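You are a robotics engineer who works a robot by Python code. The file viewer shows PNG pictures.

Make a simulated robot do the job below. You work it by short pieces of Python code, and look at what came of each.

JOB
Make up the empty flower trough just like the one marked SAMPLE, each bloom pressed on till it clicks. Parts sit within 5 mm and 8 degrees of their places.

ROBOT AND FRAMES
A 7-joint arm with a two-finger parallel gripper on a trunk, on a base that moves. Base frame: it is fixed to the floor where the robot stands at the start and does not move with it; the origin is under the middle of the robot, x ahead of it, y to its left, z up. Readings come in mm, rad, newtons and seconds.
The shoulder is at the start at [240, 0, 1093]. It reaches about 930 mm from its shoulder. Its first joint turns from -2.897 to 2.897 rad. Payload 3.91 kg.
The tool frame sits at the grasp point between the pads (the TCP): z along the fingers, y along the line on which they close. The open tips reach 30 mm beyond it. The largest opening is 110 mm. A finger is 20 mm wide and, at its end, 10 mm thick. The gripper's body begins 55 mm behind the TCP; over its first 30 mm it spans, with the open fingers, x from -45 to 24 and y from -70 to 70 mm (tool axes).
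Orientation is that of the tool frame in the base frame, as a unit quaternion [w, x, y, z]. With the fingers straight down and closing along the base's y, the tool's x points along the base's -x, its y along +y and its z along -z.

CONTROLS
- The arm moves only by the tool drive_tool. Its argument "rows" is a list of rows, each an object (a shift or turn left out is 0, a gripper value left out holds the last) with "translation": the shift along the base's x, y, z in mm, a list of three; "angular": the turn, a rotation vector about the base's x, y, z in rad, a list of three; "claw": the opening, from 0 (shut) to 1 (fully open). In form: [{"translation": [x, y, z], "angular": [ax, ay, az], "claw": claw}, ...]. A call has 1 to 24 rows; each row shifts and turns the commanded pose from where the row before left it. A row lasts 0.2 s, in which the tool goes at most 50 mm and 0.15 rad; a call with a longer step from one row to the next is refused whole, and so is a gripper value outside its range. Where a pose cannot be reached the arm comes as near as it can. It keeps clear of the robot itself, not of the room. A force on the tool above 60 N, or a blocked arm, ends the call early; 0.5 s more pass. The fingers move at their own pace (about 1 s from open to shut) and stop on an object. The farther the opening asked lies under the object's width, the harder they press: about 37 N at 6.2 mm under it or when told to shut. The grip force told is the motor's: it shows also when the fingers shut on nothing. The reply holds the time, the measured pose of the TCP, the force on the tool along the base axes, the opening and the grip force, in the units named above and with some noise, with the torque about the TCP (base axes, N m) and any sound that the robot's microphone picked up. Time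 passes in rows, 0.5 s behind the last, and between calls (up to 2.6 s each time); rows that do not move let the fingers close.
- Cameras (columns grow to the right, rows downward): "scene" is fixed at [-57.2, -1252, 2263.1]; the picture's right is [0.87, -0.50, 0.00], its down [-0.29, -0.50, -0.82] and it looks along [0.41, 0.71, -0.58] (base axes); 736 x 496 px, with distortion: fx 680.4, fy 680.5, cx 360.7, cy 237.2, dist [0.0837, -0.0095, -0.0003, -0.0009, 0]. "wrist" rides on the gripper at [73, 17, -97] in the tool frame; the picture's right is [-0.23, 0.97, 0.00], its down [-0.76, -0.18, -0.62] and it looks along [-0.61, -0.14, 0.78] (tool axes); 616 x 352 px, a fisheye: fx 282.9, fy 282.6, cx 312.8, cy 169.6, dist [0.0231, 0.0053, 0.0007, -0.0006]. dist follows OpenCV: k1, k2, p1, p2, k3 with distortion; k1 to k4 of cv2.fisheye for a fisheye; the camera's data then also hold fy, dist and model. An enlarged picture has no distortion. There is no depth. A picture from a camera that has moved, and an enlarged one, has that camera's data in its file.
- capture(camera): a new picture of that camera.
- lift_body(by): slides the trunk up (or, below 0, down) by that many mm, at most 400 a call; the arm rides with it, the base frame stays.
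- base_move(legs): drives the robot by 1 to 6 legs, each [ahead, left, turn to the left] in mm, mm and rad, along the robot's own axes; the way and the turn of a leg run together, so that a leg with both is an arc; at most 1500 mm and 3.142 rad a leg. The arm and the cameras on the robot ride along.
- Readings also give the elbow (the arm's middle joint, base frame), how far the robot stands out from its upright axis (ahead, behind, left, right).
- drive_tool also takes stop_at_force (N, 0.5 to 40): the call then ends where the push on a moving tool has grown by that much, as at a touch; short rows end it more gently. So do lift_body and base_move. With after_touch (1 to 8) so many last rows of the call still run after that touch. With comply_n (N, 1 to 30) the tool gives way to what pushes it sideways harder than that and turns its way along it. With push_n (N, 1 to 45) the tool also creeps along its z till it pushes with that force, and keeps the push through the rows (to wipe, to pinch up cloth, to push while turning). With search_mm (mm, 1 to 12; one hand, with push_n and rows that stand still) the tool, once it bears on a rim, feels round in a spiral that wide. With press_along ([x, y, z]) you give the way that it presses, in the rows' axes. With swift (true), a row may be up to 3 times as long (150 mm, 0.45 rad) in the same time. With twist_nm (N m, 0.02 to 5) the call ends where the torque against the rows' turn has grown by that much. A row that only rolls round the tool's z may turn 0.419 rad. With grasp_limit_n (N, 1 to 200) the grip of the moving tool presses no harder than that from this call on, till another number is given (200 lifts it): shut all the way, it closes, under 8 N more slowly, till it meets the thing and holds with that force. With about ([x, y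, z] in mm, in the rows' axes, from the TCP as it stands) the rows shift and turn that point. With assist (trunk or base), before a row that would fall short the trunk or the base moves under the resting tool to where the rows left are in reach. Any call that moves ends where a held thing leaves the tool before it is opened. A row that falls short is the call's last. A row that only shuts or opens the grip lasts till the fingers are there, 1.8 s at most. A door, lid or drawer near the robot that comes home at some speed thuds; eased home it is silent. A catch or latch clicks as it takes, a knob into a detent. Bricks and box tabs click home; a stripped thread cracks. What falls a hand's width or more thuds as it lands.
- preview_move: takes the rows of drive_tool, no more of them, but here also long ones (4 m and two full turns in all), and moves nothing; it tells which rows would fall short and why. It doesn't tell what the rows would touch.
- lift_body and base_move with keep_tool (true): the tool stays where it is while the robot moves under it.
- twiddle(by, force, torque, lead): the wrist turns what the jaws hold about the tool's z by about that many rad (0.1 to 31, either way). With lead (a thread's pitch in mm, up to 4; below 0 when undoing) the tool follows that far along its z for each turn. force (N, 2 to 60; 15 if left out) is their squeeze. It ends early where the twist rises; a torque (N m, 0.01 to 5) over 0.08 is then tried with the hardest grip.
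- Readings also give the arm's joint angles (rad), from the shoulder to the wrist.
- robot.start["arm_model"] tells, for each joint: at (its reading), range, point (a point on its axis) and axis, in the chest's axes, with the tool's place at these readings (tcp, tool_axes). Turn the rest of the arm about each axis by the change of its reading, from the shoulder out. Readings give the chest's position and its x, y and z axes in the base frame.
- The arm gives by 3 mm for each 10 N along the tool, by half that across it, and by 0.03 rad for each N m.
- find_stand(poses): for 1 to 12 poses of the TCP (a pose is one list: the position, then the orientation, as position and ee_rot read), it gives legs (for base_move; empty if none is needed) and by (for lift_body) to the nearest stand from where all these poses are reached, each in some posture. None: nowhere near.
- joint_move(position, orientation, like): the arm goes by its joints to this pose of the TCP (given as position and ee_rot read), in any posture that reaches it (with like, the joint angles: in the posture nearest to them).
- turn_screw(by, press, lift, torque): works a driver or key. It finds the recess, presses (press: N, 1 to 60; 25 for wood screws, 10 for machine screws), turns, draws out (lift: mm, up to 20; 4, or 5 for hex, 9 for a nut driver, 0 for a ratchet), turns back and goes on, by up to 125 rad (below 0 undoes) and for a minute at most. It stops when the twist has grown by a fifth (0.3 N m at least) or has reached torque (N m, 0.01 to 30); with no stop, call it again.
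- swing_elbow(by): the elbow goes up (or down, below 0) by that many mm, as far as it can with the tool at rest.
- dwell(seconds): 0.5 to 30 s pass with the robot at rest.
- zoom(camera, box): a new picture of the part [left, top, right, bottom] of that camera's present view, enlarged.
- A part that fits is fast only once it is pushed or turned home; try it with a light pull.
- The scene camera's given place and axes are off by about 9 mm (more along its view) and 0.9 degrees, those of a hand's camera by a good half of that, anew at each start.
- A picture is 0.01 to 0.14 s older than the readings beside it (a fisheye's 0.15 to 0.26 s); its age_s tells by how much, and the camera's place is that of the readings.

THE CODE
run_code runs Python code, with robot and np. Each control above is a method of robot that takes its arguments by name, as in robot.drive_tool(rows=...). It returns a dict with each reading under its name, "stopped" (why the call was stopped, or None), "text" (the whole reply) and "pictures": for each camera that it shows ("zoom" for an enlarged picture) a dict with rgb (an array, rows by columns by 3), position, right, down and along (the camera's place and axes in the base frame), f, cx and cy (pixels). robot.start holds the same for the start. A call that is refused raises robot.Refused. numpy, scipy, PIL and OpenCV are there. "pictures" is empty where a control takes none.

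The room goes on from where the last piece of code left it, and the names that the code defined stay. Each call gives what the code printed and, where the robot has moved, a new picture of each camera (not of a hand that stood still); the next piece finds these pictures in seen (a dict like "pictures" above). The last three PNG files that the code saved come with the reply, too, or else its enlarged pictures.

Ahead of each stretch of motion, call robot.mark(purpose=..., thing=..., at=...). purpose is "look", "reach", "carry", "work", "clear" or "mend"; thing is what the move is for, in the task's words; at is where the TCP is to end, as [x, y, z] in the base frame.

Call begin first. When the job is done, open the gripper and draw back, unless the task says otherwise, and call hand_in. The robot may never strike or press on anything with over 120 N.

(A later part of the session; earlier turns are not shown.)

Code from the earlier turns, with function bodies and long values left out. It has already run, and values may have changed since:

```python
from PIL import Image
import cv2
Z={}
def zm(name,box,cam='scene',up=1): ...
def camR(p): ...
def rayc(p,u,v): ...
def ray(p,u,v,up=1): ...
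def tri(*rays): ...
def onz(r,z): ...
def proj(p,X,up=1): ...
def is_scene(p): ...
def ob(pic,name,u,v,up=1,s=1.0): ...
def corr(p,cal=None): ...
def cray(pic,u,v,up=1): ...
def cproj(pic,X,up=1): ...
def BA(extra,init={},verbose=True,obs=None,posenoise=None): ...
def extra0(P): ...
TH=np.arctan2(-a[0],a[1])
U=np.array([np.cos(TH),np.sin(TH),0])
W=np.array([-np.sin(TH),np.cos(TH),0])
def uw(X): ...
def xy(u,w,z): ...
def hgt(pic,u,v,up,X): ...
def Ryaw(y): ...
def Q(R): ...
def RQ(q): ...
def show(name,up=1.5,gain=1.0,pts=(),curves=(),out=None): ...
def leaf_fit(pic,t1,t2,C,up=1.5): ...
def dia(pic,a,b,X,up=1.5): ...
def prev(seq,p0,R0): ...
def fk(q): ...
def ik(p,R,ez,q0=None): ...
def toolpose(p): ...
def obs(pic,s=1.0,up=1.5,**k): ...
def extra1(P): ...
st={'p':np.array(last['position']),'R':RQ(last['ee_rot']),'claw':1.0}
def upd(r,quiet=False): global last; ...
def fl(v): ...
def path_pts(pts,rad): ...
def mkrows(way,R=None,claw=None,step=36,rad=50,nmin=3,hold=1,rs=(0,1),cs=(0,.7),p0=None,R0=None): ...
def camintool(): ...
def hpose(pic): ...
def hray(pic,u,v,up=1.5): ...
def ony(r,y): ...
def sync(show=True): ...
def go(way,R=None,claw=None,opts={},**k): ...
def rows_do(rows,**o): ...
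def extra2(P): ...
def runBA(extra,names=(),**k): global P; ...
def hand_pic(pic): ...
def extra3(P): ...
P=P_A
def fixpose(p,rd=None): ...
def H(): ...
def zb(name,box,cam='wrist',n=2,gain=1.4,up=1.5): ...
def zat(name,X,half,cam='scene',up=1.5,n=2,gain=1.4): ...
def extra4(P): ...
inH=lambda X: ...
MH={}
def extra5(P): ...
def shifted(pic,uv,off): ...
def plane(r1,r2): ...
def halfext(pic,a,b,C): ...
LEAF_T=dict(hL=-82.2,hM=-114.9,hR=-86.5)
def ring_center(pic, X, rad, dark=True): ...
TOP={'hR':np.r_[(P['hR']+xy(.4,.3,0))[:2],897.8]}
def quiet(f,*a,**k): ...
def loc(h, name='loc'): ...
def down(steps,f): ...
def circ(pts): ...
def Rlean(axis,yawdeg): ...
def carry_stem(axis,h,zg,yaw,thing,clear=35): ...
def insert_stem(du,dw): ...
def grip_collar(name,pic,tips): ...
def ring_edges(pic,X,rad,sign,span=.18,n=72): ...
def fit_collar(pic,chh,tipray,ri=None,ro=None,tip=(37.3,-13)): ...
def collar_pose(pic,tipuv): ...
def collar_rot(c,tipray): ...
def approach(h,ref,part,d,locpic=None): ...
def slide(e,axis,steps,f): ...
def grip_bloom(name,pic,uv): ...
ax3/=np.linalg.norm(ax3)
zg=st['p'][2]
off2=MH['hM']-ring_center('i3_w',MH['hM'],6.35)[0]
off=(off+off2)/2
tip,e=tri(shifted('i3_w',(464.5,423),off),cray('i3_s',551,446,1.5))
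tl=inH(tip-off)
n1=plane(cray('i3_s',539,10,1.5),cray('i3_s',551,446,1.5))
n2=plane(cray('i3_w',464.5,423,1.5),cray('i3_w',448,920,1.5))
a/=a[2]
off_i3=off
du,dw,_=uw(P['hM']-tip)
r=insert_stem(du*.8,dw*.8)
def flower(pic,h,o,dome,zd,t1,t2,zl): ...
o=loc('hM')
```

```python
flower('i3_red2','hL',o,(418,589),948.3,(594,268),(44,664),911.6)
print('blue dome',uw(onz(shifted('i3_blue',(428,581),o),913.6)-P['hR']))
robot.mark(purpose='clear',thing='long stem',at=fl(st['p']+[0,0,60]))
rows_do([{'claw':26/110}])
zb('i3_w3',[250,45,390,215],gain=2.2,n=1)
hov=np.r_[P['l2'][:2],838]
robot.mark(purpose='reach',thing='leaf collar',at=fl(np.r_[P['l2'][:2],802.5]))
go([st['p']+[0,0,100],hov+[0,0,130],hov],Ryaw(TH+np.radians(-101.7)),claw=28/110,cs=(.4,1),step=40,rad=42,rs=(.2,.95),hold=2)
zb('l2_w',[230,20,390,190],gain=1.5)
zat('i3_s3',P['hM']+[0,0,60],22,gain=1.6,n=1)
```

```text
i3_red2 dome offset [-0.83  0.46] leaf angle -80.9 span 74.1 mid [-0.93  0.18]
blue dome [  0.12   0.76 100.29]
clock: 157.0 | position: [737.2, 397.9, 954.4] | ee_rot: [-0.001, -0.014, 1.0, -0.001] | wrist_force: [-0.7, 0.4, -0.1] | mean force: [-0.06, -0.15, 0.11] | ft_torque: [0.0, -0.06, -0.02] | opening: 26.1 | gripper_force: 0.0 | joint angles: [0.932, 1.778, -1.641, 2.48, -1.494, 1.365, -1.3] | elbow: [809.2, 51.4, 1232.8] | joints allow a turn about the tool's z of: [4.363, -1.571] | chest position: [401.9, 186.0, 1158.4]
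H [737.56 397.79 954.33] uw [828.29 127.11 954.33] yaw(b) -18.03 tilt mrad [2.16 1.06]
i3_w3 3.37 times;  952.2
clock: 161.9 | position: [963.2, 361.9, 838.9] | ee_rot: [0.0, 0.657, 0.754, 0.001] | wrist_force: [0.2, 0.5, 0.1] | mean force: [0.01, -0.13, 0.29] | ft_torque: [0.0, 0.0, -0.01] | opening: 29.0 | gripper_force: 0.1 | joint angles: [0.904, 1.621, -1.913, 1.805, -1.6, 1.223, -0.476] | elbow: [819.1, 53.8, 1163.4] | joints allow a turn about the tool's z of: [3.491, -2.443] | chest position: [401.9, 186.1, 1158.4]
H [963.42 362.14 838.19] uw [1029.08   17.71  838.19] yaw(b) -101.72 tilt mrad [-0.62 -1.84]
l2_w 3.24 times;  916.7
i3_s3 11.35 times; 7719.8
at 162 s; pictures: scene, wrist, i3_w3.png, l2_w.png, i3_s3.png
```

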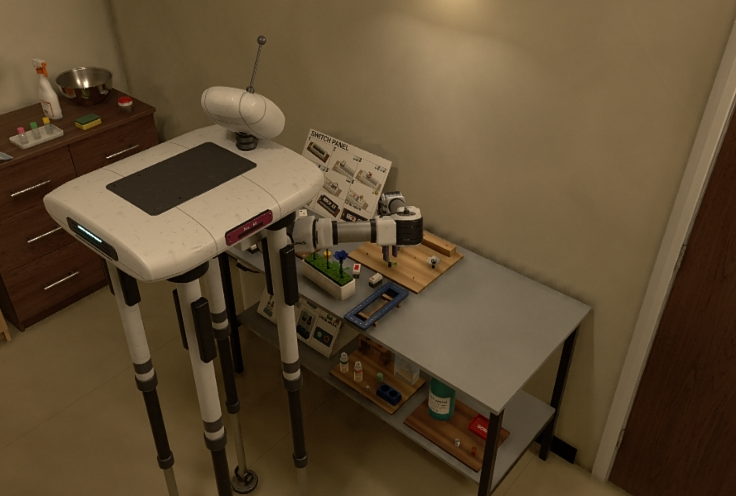

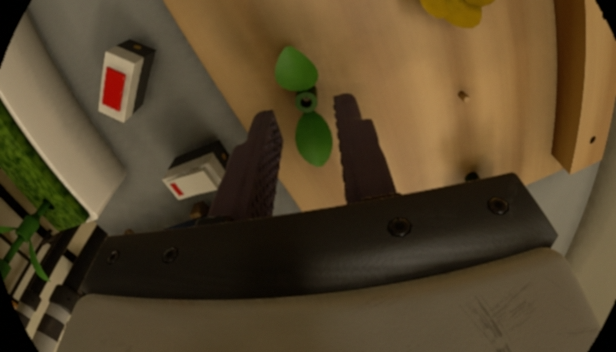

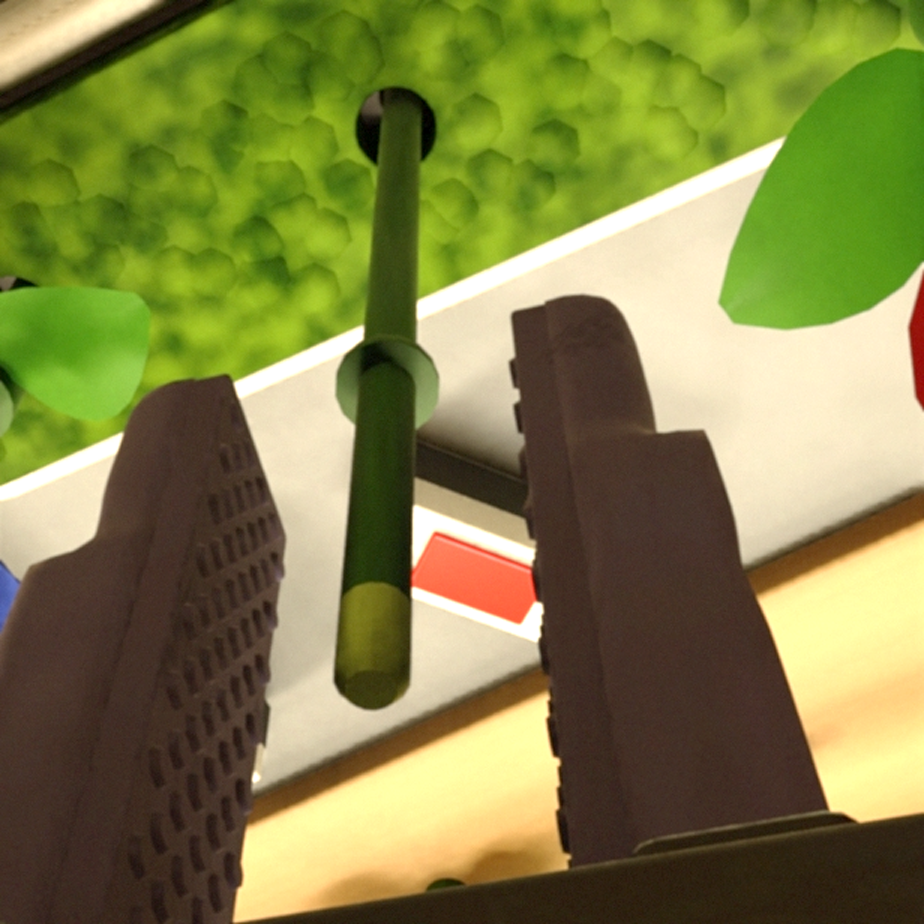

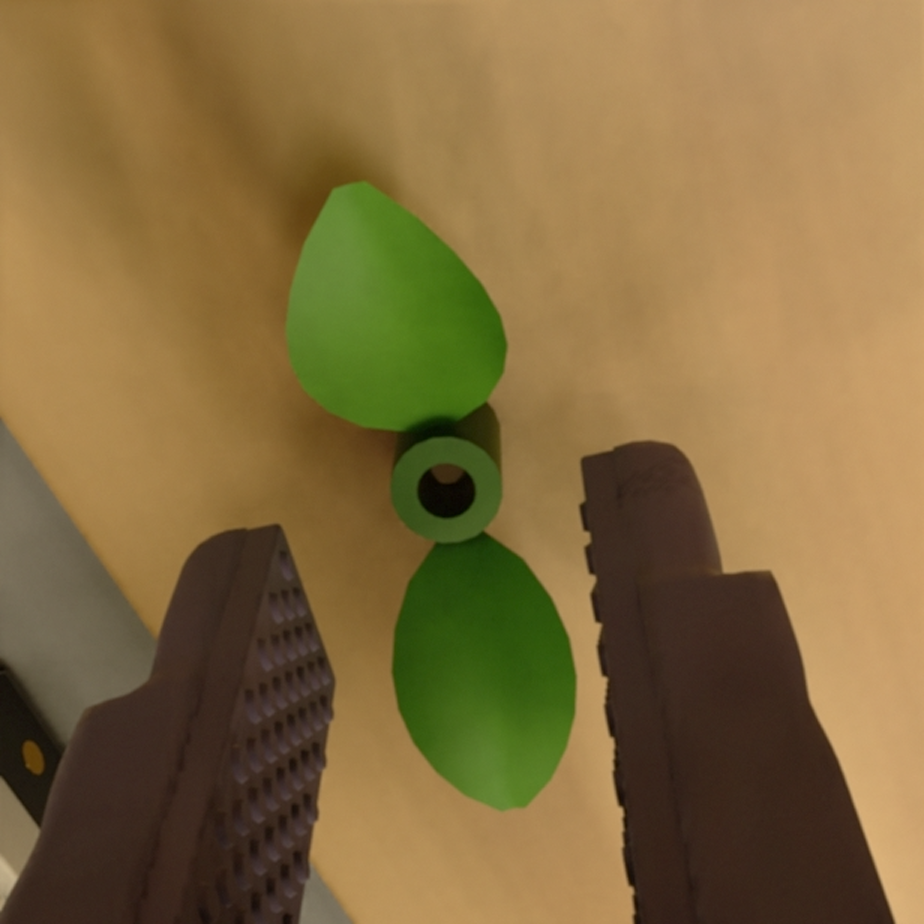

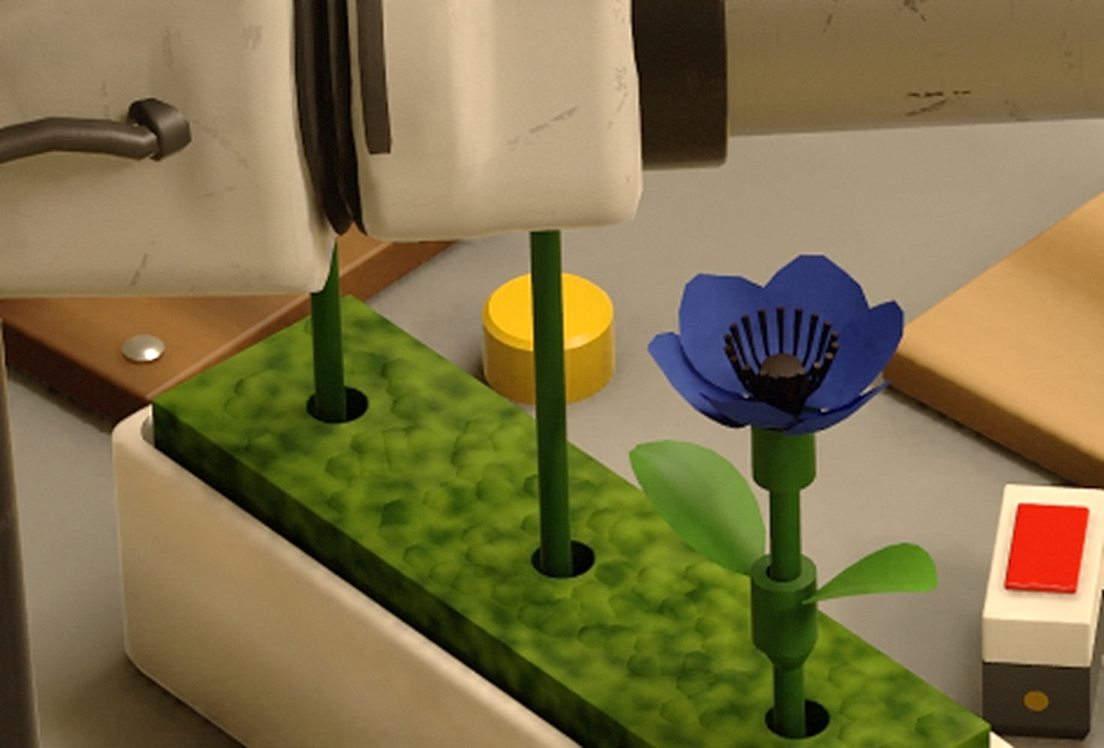

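```python
ch=grip_collar('l2','l2_w',[(349,185),(515,809)])
```

```text
collar in hand [-0.42 -1.08 50.52] 3.373048963525383 0.005045262383244653
leaf angle -102.03250775540164
clock: 164.0 | position: [961.7, 361.7, 802.8] | ee_rot: [0.0, 0.657, 0.754, 0.0] | wrist_force: [0.5, 0.3, 0.3] | ft_torque: [0.02, -0.01, -0.01] | opening: 29.0 | gripper_force: 0.0 | joint angles: [0.888, 1.573, -1.967, 1.772, -1.653, 1.18, -0.475] | elbow: [819.3, 55.6, 1143.6] | joints allow a turn about the tool's z of: [3.491, -2.443] | chest position: [401.9, 186.1, 1158.4]
H [962.21 361.12 802.18] uw [1027.6    17.15  802.18] yaw(b) -101.75 tilt mrad [ 0.07 -0.28]
l2_w2 3.33 times;  943.1
[ 1.86  0.79 14.51] 3.35851602369102 0.01782207474865949
clock: 165.4 | position: [961.7, 361.7, 802.9] | ee_rot: [0.0, 0.657, 0.754, 0.0] | wrist_force: [-0.3, -1.0, 0.2] | mean force: [-0.18, 0.3, 0.06] | ft_torque: [0.0, 0.0, 0.01] | opening: 11.9 | gripper_force: 20.2 | joint angles: [0.888, 1.573, -1.967, 1.772, -1.653, 1.182, -0.473] | elbow: [819.3, 55.6, 1143.6] | joints allow a turn about the tool's z of: [3.491, -2.443] | chest position: [401.9, 186.0, 1158.4]
H [962.18 361.11 802.24] uw [1027.57   17.16  802.24] yaw(b) -101.75 tilt mrad [ 0.03 -0.26]
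l2_w3 3.33 times;  943.1
[ 0.02 -0.08 14.57] 3.4032728437555093 0.026398326552389495
at 165 s; pictures: scene, wrist, l2_w2.png, l2_w3.png
```

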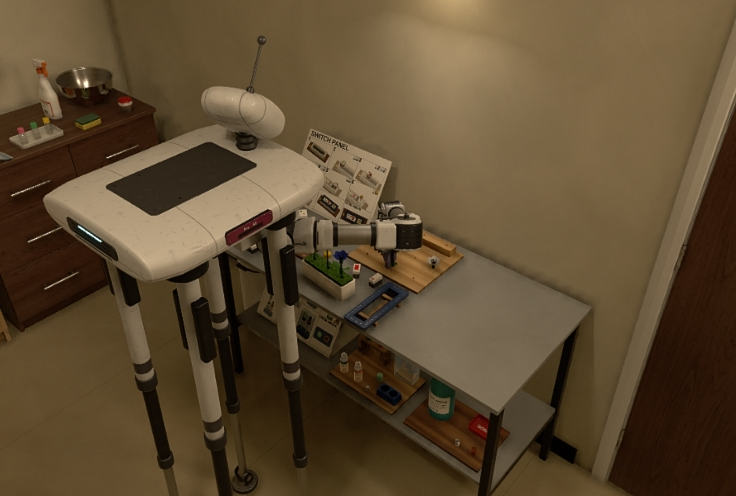

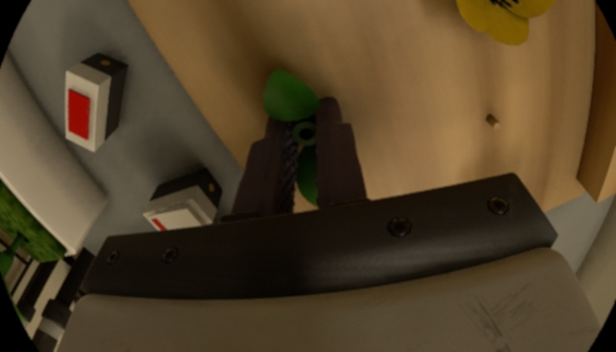

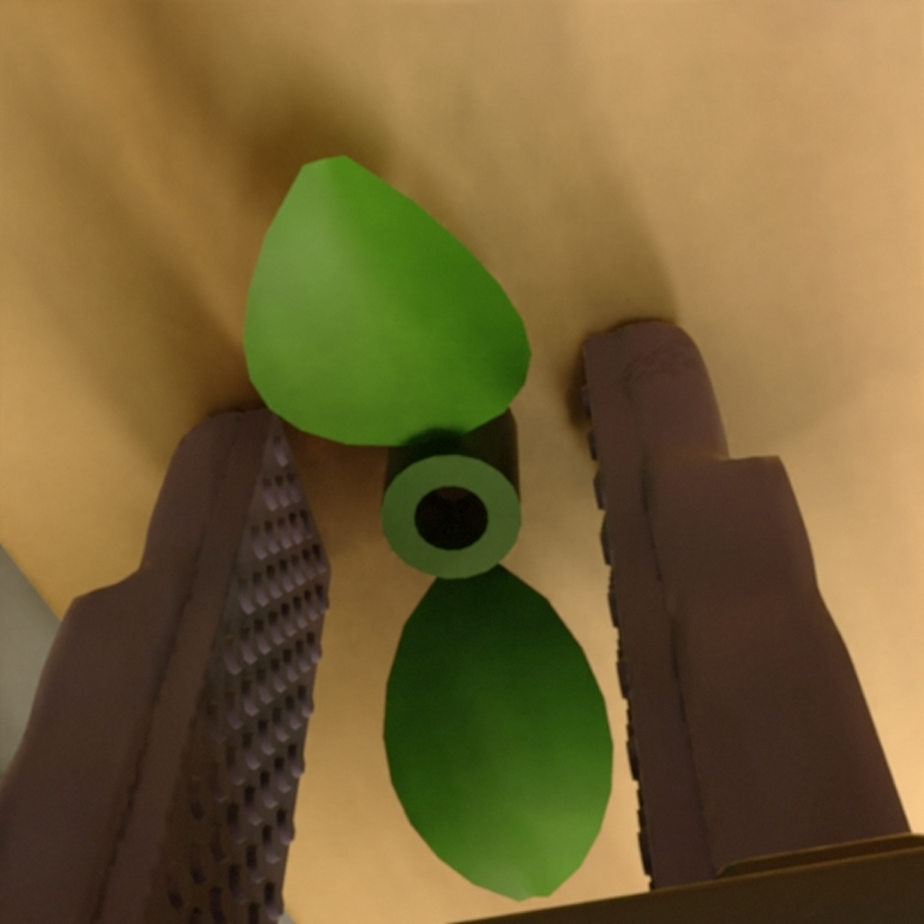

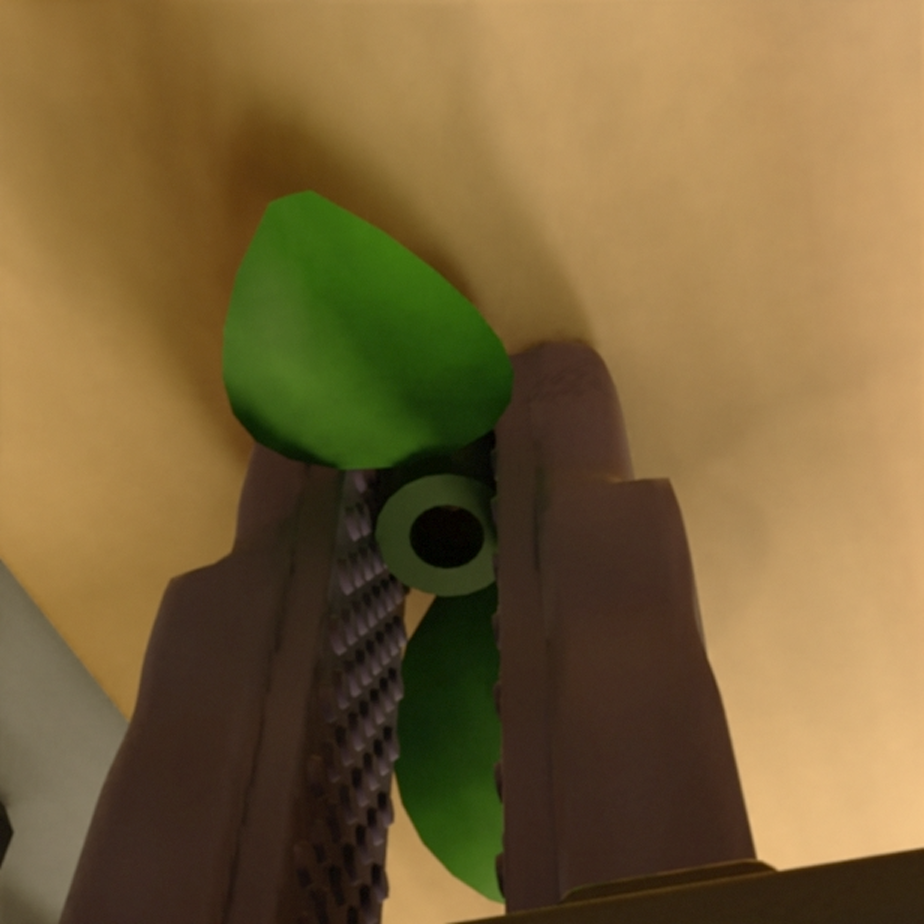

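```python
ch=onz(hray('l2_w3',446.5,537),14.1); Rm=collar_rot(ch,hray('l2_w3',289,197)); cb=ch+Rm.apply([0,0,17.3]); print(ch,cb)
TOP['hM']=np.r_[P['hM'][:2],967.4]
Rg=Ryaw(TH+np.radians(LEAF_T['hM']-.7))*Rm.inv(); hov=TOP['hM']+[0,0,10]-Rg.apply(cb)
robot.mark(purpose='carry',thing='leaf collar',at=fl(hov-[0,0,61]))
go([np.r_[st['p'][:2],hov[2]+36],hov+[0,0,36],hov],Rg,step=38,rad=110,rs=(.25,.9),hold=2)
zb('k2_w',[230,40,390,210],gain=1.8,n=1)
zb('k2_w2',[275,25,345,95],gain=1.8,n=1)
zat('k2_s',P['hM']+[0,0,62],18,gain=1.6,n=1)
```

```text
pitch,yaw [ 0.44 -2.9 ]
[ 0.27  0.01 14.1 ] [ 0.41  0.01 31.4 ]
clock: 169.5 | position: [737.1, 394.7, 1009.5] | ee_rot: [0.001, 0.76, 0.65, -0.004] | wrist_force: [-0.9, 0.2, 0.1] | mean force: [0.08, 0.11, 0.07] | ft_torque: [0.03, 0.04, 0.02] | opening: 11.9 | gripper_force: 20.5 | joint angles: [0.972, 1.861, -1.477, 2.466, -1.309, 1.408, 0.407] | elbow: [795.7, 45.4, 1264.1] | joints allow a turn about the tool's z of: [2.618, -3.491] | chest position: [401.9, 186.0, 1158.3]
H [ 737.33  394.9  1009.44] uw [ 827.11  124.47 1009.44] yaw(b) -118.56 tilt mrad [4.51 7.04]
k2_w 3.33 times;  943.1
k2_w2 7.49 times;  2117.9
k2_s 13.87 times; 9434.6
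at 170 s; pictures: scene, wrist, k2_w.png, k2_w2.png, k2_s.png
```

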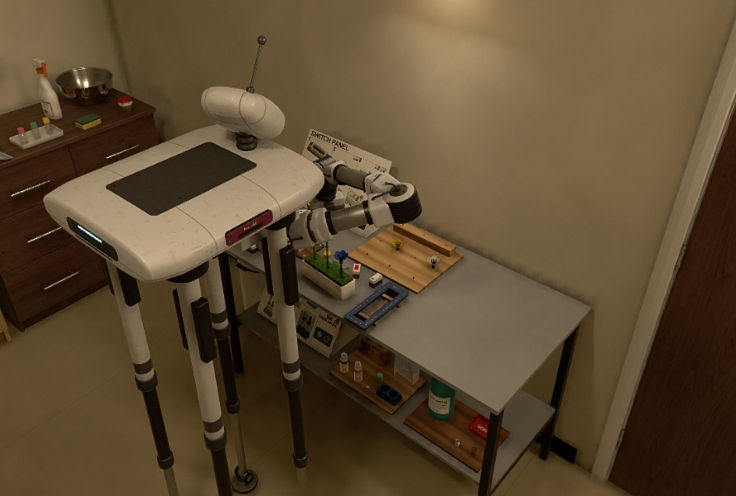

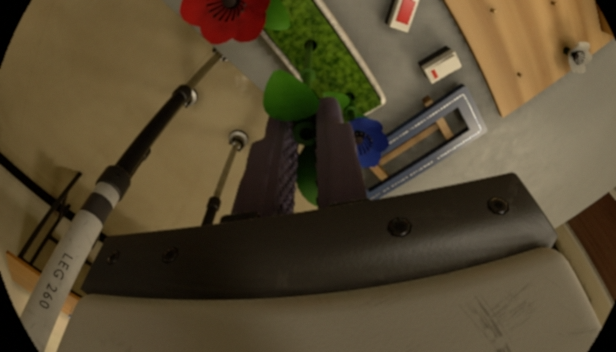

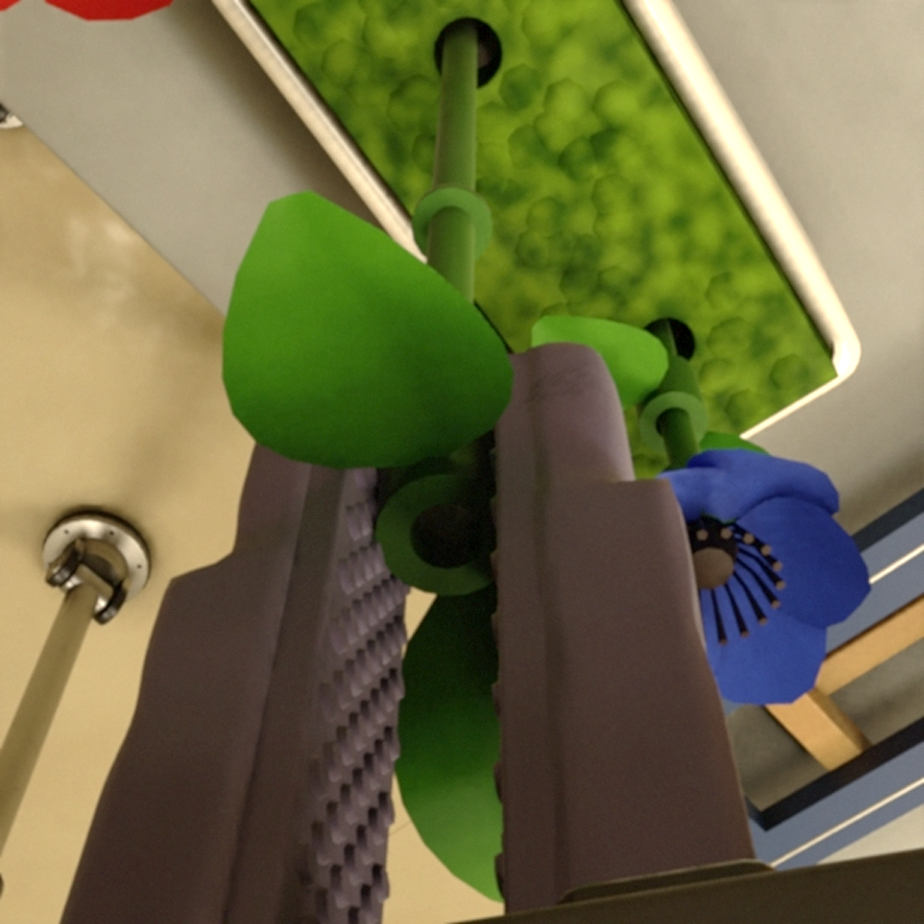

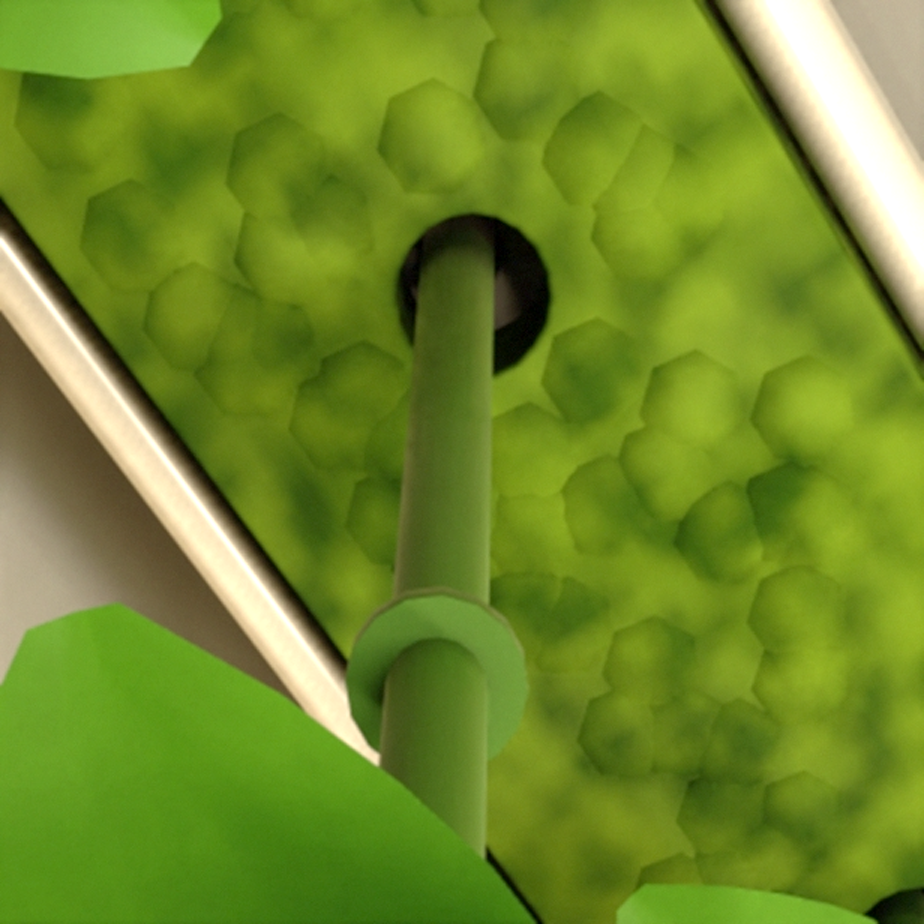

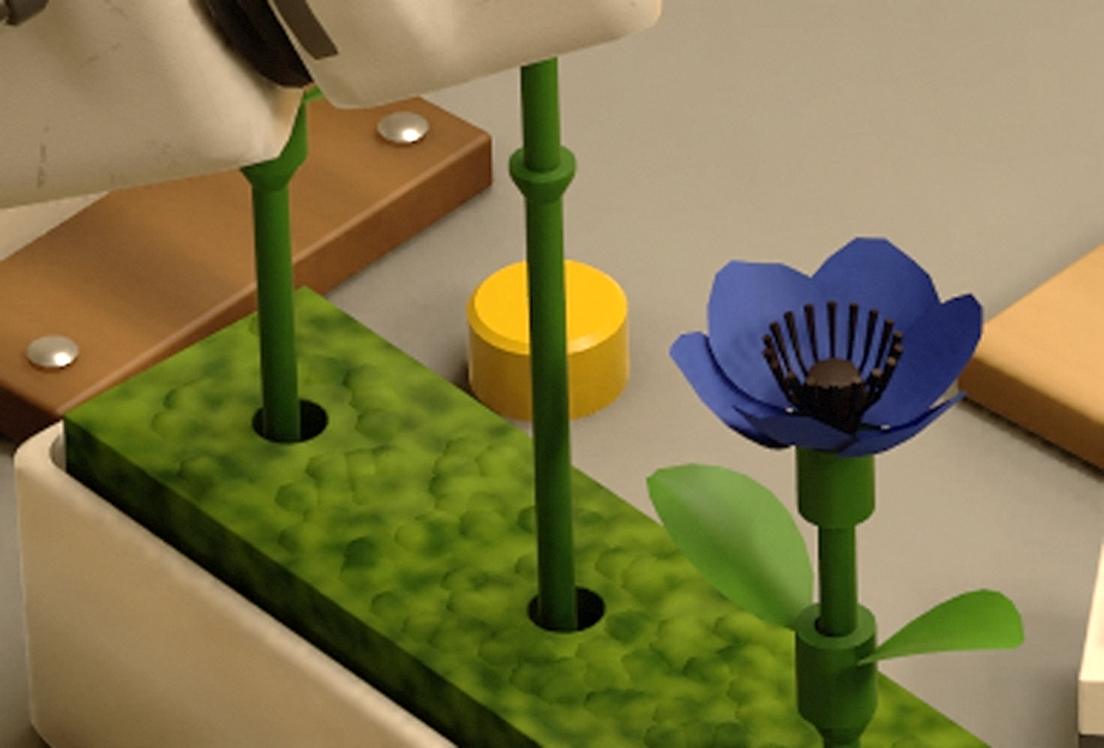

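```python
a=ring_center('k2_w2',MH['hM'],6.35); o=MH['hM']-a[0]; print('loc',uw(o),a[1:])
K,e=tri(shifted('k2_w2',(435,687),o),cray('k2_s',542.5,164,1.5)); print('knot',uw(K-P['hM']),K[2],e)
print('knot on z',uw(onz(shifted('k2_w2',(435,687),o),916.6)-P['hM']))
piv=np.r_[P['hM'][:2],790]; axM=(K-piv)/(K-piv)[2]; TOP['hM']=piv+axM*(967.4-790); print(uw(axM)*1000,uw(TOP['hM']-P['hM']))
print('collar - top',uw(st['p']+o+st['R'].apply(cb)-TOP['hM']))
def wobble(box,roi,n=6):
    ref=None
    for i in range(n):
        p=robot.zoom(camera='wrist',box=fl(box))['pictures']['zoom']; g=p['rgb'][roi[1]:roi[3],roi[0]:roi[2],2].astype(np.float32)
        if ref is None: ref=g
        print(p['age_s'],np.round(cv2.phaseCorrelate(ref.copy(),g.copy(),cv2.createHanningWindow(g.shape[::-1],cv2.CV_32F))[0],1),end='; ')
    print()
wobble([275,25,345,95],(230,385,350,500))
Image.fromarray(np.zeros((8,8,3),np.uint8)).save('none.png')
```

```text
loc [1.14 1.23 0.  ] (np.float64(6.319854804290878), np.float64(0.026027271727865564))
knot [ -0.2    0.15 103.9 ] 917.2030344624434 [0.1, 0.1]
knot on z [ -0.4    0.04 103.3 ]
[  -1.6     1.17 1000.  ] [ -0.28   0.21 154.1 ]
collar - top [ 0.65 -0.84 10.63]
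0.206 [0. 0.]; 0.206 [-0.1 -0.1]; 0.206 [0. 0.]; 0.206 [-0.1 -0.1]; 0.206 [-0.1 -0.1]; 0.206 [0. 0.];
at 170 s; pictures: none.png
```

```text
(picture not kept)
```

```python
e=approach('hM','hM',cb,xy(-.45,.5,-7.3))
zat('k2_s2',P['hM']+[0,0,62],18,gain=1.6,n=1)
g=lambda k:Z[k]['rgb'][80:150,330:400,1].astype(np.float32)
sh=cv2.phaseCorrelate(g('k2_s'),g('k2_s2'),cv2.createHanningWindow((70,70),cv2.CV_32F))[0]; print('knot moved px',sh)
assert np.linalg.norm(e[:2])<1.15 and np.hypot(*sh)<1.5
r=slide(e,axM,[1.2,2,2,2,3]+[4.6]*8+[3,2.5,2,2,2,2],4)
print('collar bottom',(st['p']+st['R'].apply(cb))[2])
zb('k2_w4',[230,50,390,220],gain=1.8,n=1)
zat('k2_s3',P['hM']+[0,0,62],18,gain=1.6,n=1)
```

```text
clock: 170.4 | position: [736.8, 395.9, 1001.4] | ee_rot: [0.001, 0.76, 0.65, -0.004] | wrist_force: [0.4, -0.3, -0.1] | ft_torque: [-0.03, 0.01, 0.0] | opening: 11.9 | gripper_force: 20.4 | joint angles: [0.965, 1.855, -1.499, 2.47, -1.33, 1.398, 0.414] | elbow: [797.2, 48.8, 1260.3] | joints allow a turn about the tool's z of: [2.618, -3.491] | chest position: [402.0, 186.1, 1158.3]
H [ 736.86  396.38 1001.31] uw [ 827.16  126.02 1001.31] yaw(b) -118.54 tilt mrad [5.27 6.95]
loc hM [ 0.67 -0.44  0.  ] 6.29 0.019
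part - top [ 0.21 -0.94  2.51]
k2_s2 13.87 times; 9434.6
knot moved px (-0.0003126471706167422, -0.12114674093465538)
clock: 174.4 | position: [736.0, 397.1, 948.1] | ee_rot: [0.001, 0.76, 0.65, -0.004] | wrist_force: [0.3, 0.1, 1.0] | ft_torque: [0.02, -0.01, 0.01] | opening: 11.9 | gripper_force: 19.9 | joint angles: [0.925, 1.803, -1.674, 2.48, -1.501, 1.33, 0.457] | elbow: [806.2, 52.1, 1237.4] | joints allow a turn about the tool's z of: [2.618, -3.316] | chest position: [401.8, 186.0, 1158.3] | stopped in row 18: the force on the tool changed by as much as was asked; the commanded pose now lies on the row's line, as far along as the tool got
H [736.48 396.6  947.63] uw [826.87 126.35 947.63] yaw(b) -118.57 tilt mrad [4.66 6.93]
collar bottom 916.2309040448295
k2_w4 3.37 times;  952.9
k2_s3 13.87 times; 9434.6
at 174 s; pictures: scene, wrist, k2_s2.png, k2_w4.png, k2_s3.png
```

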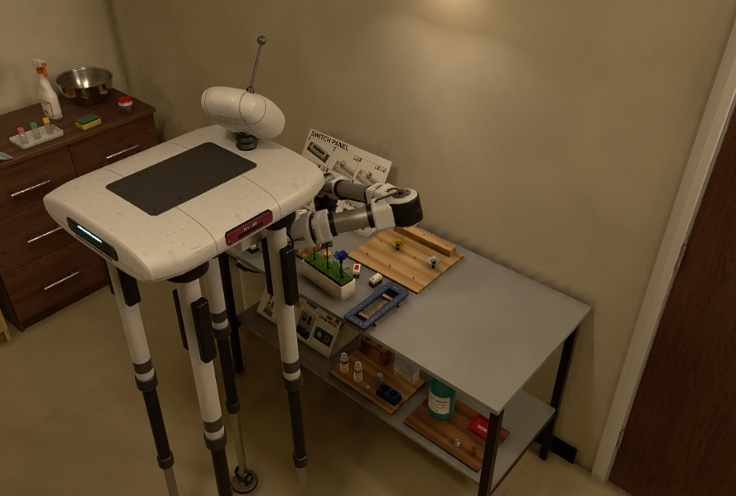

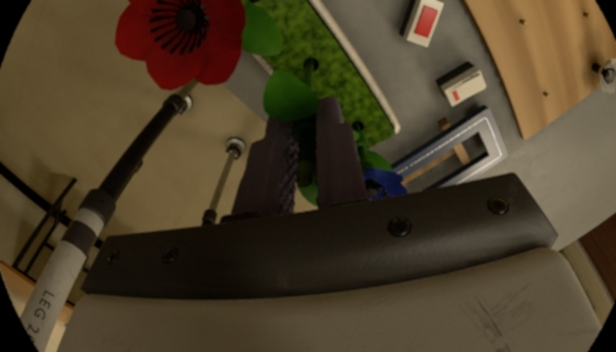

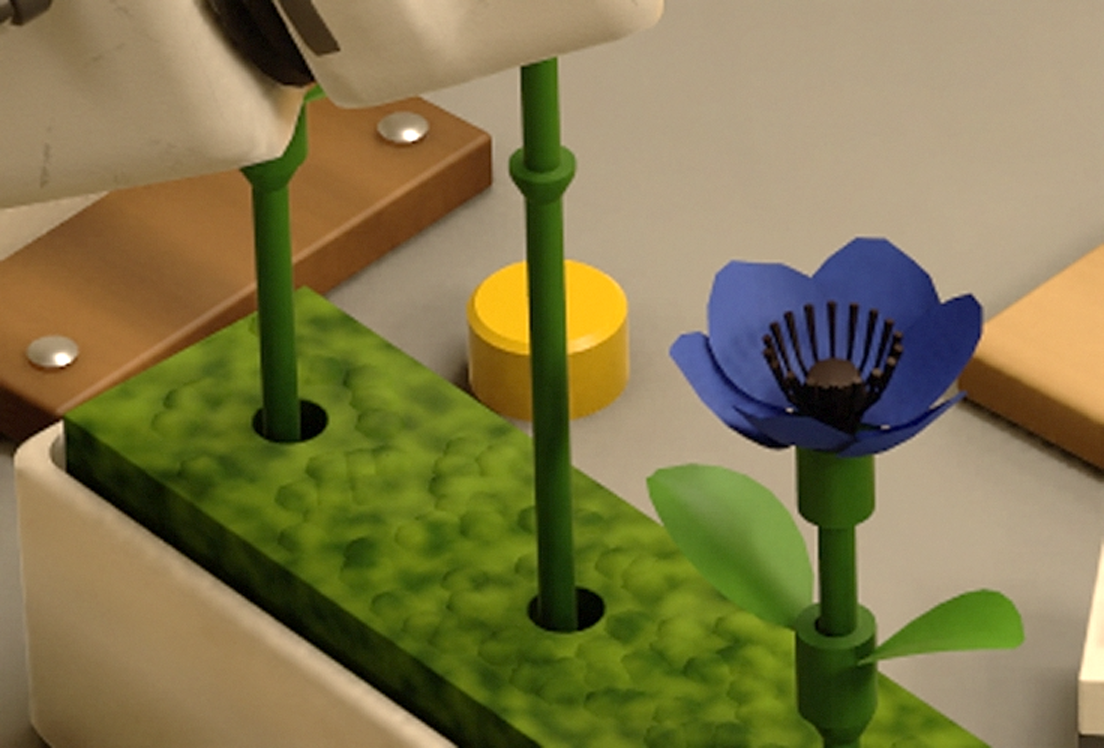

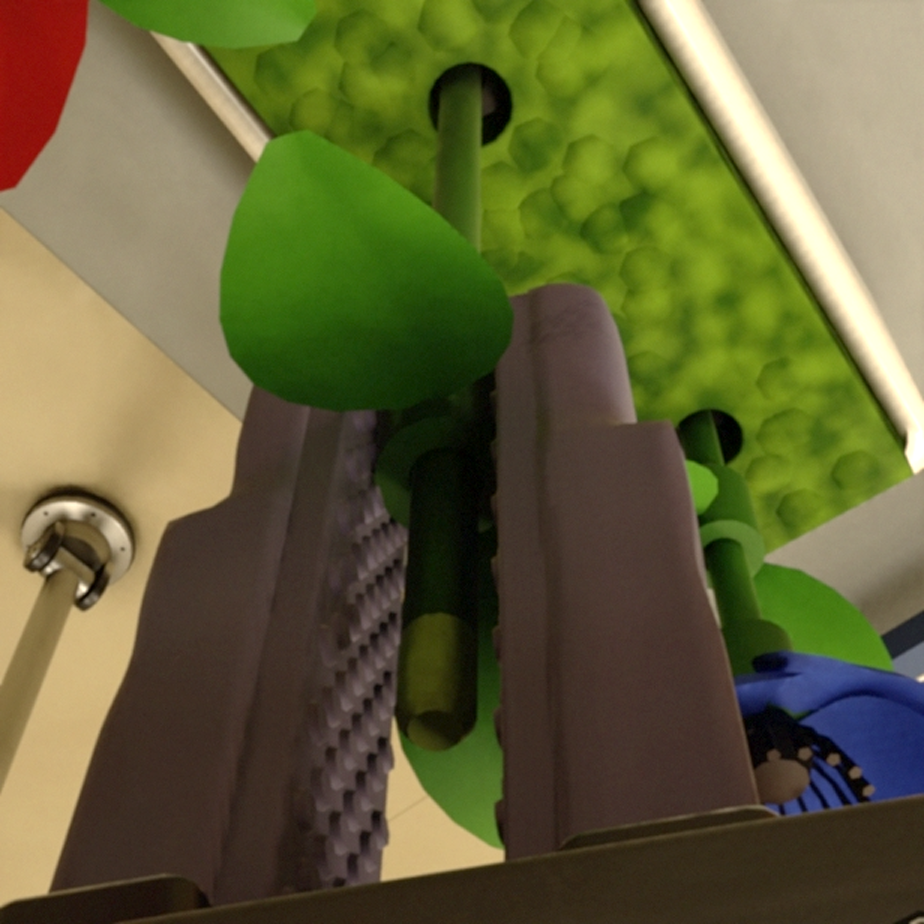

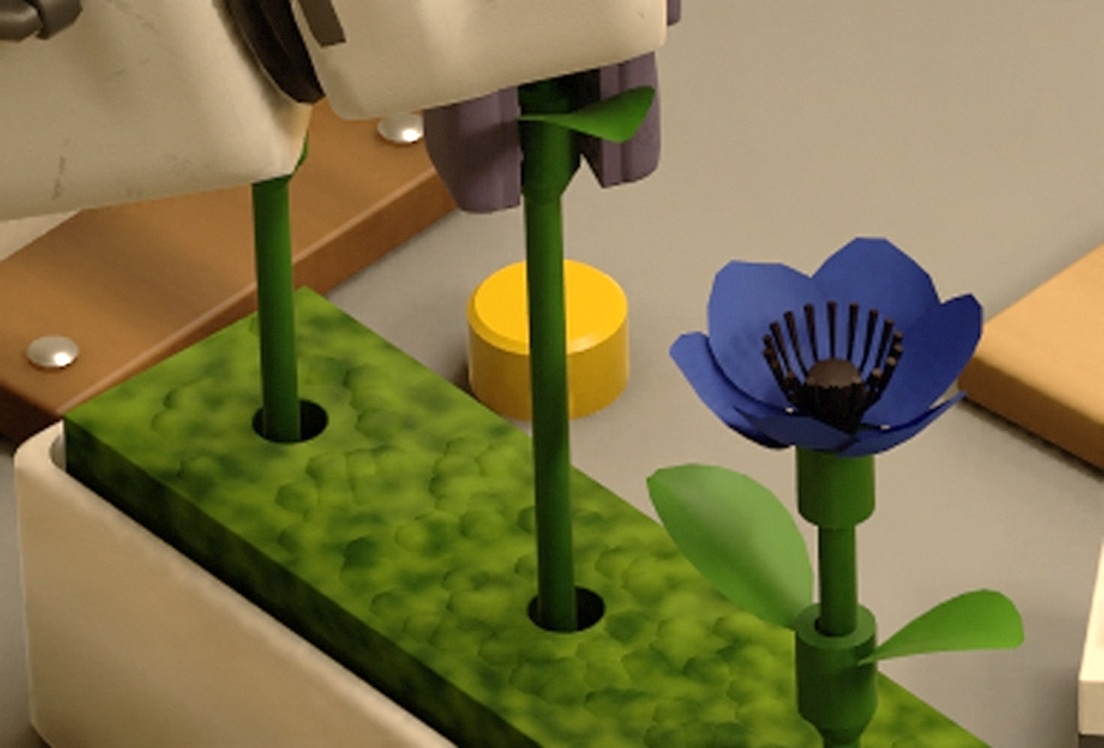

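```python
robot.mark(purpose='clear',thing='leaf collar',at=fl(st['p']+[0,0,65]))
rows_do([{'claw':28/110}])
zb('k2_w5',[230,50,390,220],gain=1.8,n=1)
hov=np.r_[P['wh'][:2],858]
robot.mark(purpose='reach',thing='white bloom',at=fl(np.r_[P['wh'][:2],821.5]))
go([st['p']+[0,0,100],hov+[0,0,100],hov],Ryaw(TH+np.radians(-119)),claw=65/110,step=42,rad=42,rs=(.2,1),cs=(.3,1),hold=2)
zb('wh_w',[245,30,375,160],gain=1.3)
zat('k2_s4',P['hM']+[0,0,62],18,gain=1.6,n=1)
```

```text
clock: 175.2 | position: [736.0, 397.1, 948.1] | ee_rot: [0.001, 0.76, 0.65, -0.004] | wrist_force: [0.1, -0.1, 0.1] | mean force: [-0.03, 0.18, 0.25] | ft_torque: [-0.01, -0.02, 0.01] | opening: 27.9 | gripper_force: 0.1 | joint angles: [0.925, 1.803, -1.674, 2.48, -1.501, 1.33, 0.457] | elbow: [806.2, 52.1, 1237.4] | joints allow a turn about the tool's z of: [2.618, -3.316] | chest position: [401.9, 186.0, 1158.3]
H [736.48 396.59 947.63] uw [826.87 126.35 947.63] yaw(b) -118.57 tilt mrad [4.66 6.96]
k2_w5 3.37 times;  952.9
clock: 179.7 | position: [1092.4, 280.9, 859.0] | ee_rot: [0.0, 0.763, 0.646, -0.001] | wrist_force: [0.7, 0.3, 0.3] | mean force: [0.04, 0.13, -0.22] | ft_torque: [0.02, 0.02, 0.0] | opening: 64.9 | gripper_force: 0.1 | joint angles: [0.901, 1.543, -1.792, 1.349, -1.552, 1.349, -0.618] | elbow: [818.0, 57.9, 1139.9] | joints allow a turn about the tool's z of: [3.491, -2.269] | chest position: [401.9, 186.0, 1158.3]
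H [1092.43  280.65  858.47] uw [1123.25 -102.36  858.47] yaw(b) -119.15 tilt mrad [-0.17  1.07]
wh_w 4.26 times;  1204.2
k2_s4 13.87 times; 9434.6
at 180 s; pictures: scene, wrist, k2_w5.png, wh_w.png, k2_s4.png
```

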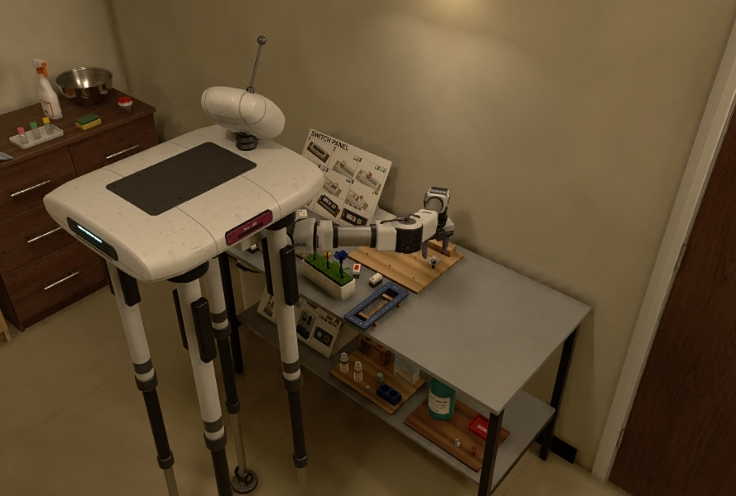

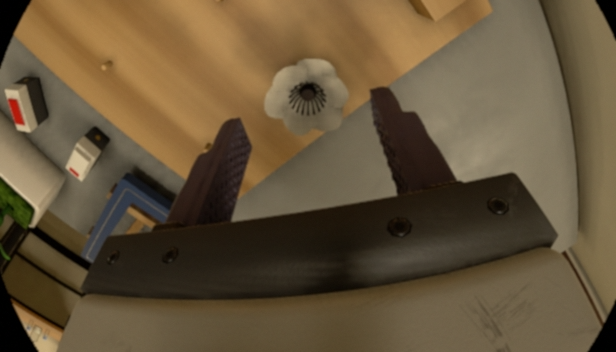

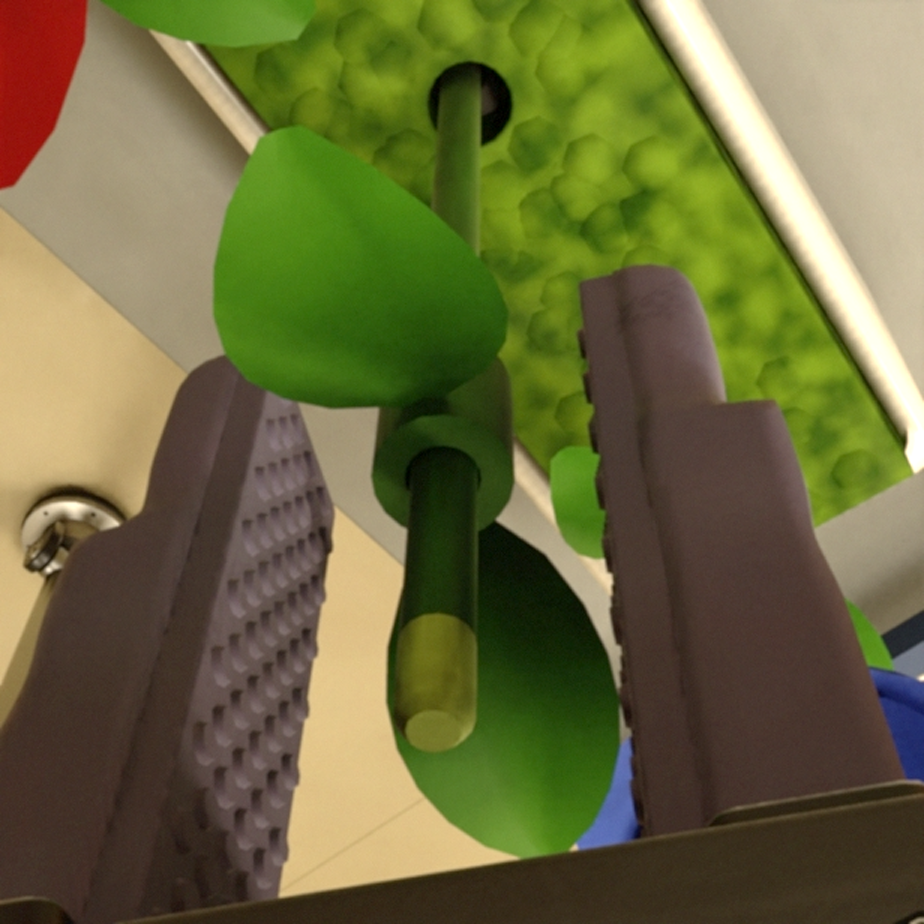

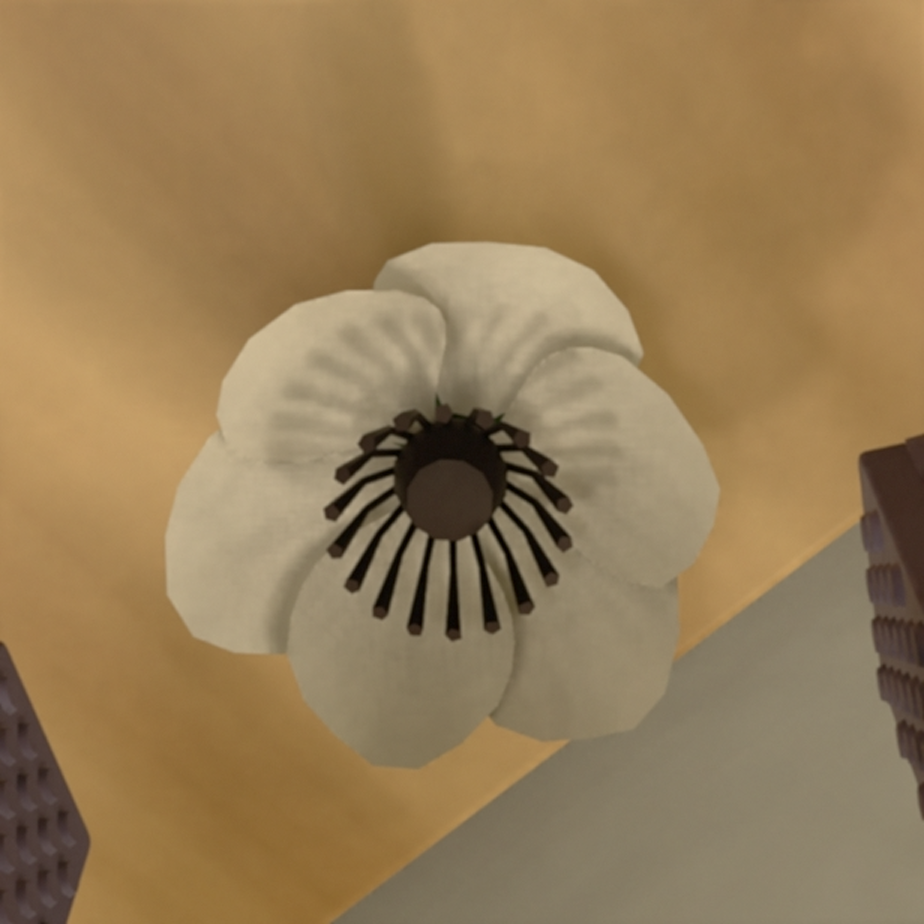

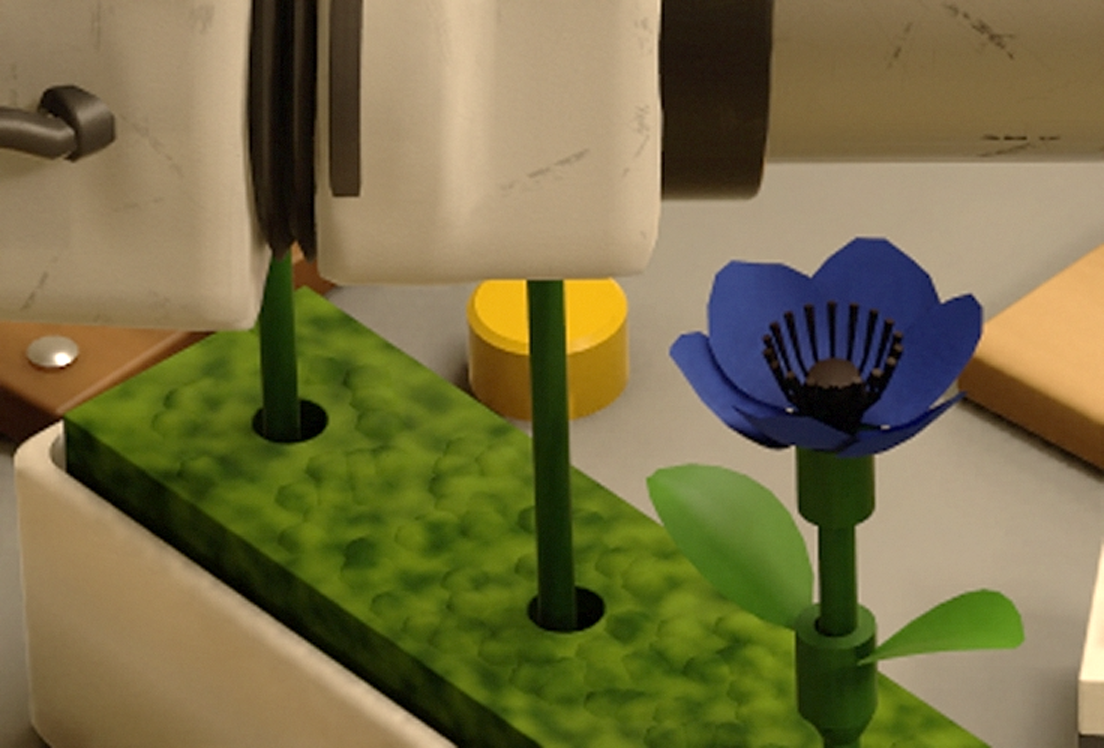

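```python
grip_bloom('wh','wh_w',(449,500))
```

```text
dome [1122.71 -102.55  797.7 ] [-0.37 -0.39 60.77]
clock: 182.0 | position: [1091.6, 279.9, 821.7] | ee_rot: [0.0, 0.763, 0.646, -0.001] | wrist_force: [0.4, 0.4, 0.2] | ft_torque: [-0.02, -0.02, 0.0] | opening: 64.9 | gripper_force: 0.1 | joint angles: [0.887, 1.496, -1.827, 1.319, -1.585, 1.304, -0.625] | elbow: [818.7, 64.5, 1121.0] | joints allow a turn about the tool's z of: [3.665, -2.269] | chest position: [401.9, 186.0, 1158.3]
H [1091.77  279.76  821.68] uw [1122.33 -102.98  821.68] yaw(b) -119.11 tilt mrad [0.55 1.74]
wh_w2 3.54 times;  1001.3
heart [456.  412.5]
clock: 183.7 | position: [1091.6, 279.9, 821.6] | ee_rot: [0.0, 0.763, 0.646, -0.001] | wrist_force: [-0.6, 0.0, -0.3] | mean force: [0.01, -0.08, -0.16] | ft_torque: [0.01, 0.03, -0.01] | opening: 48.7 | gripper_force: 10.1 | joint angles: [0.887, 1.496, -1.827, 1.319, -1.585, 1.304, -0.625] | elbow: [818.7, 64.5, 1121.0] | joints allow a turn about the tool's z of: [3.665, -2.269] | chest position: [401.9, 186.0, 1158.3]
H [1091.77  279.76  821.62] uw [1122.33 -102.97  821.62] yaw(b) -119.11 tilt mrad [0.54 1.75]
wh_w3 3.54 times;  1001.3
wh_s3 15.51 times; 10550.3
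at 184 s; pictures: scene, wrist, wh_w2.png, wh_w3.png, wh_s3.png
```

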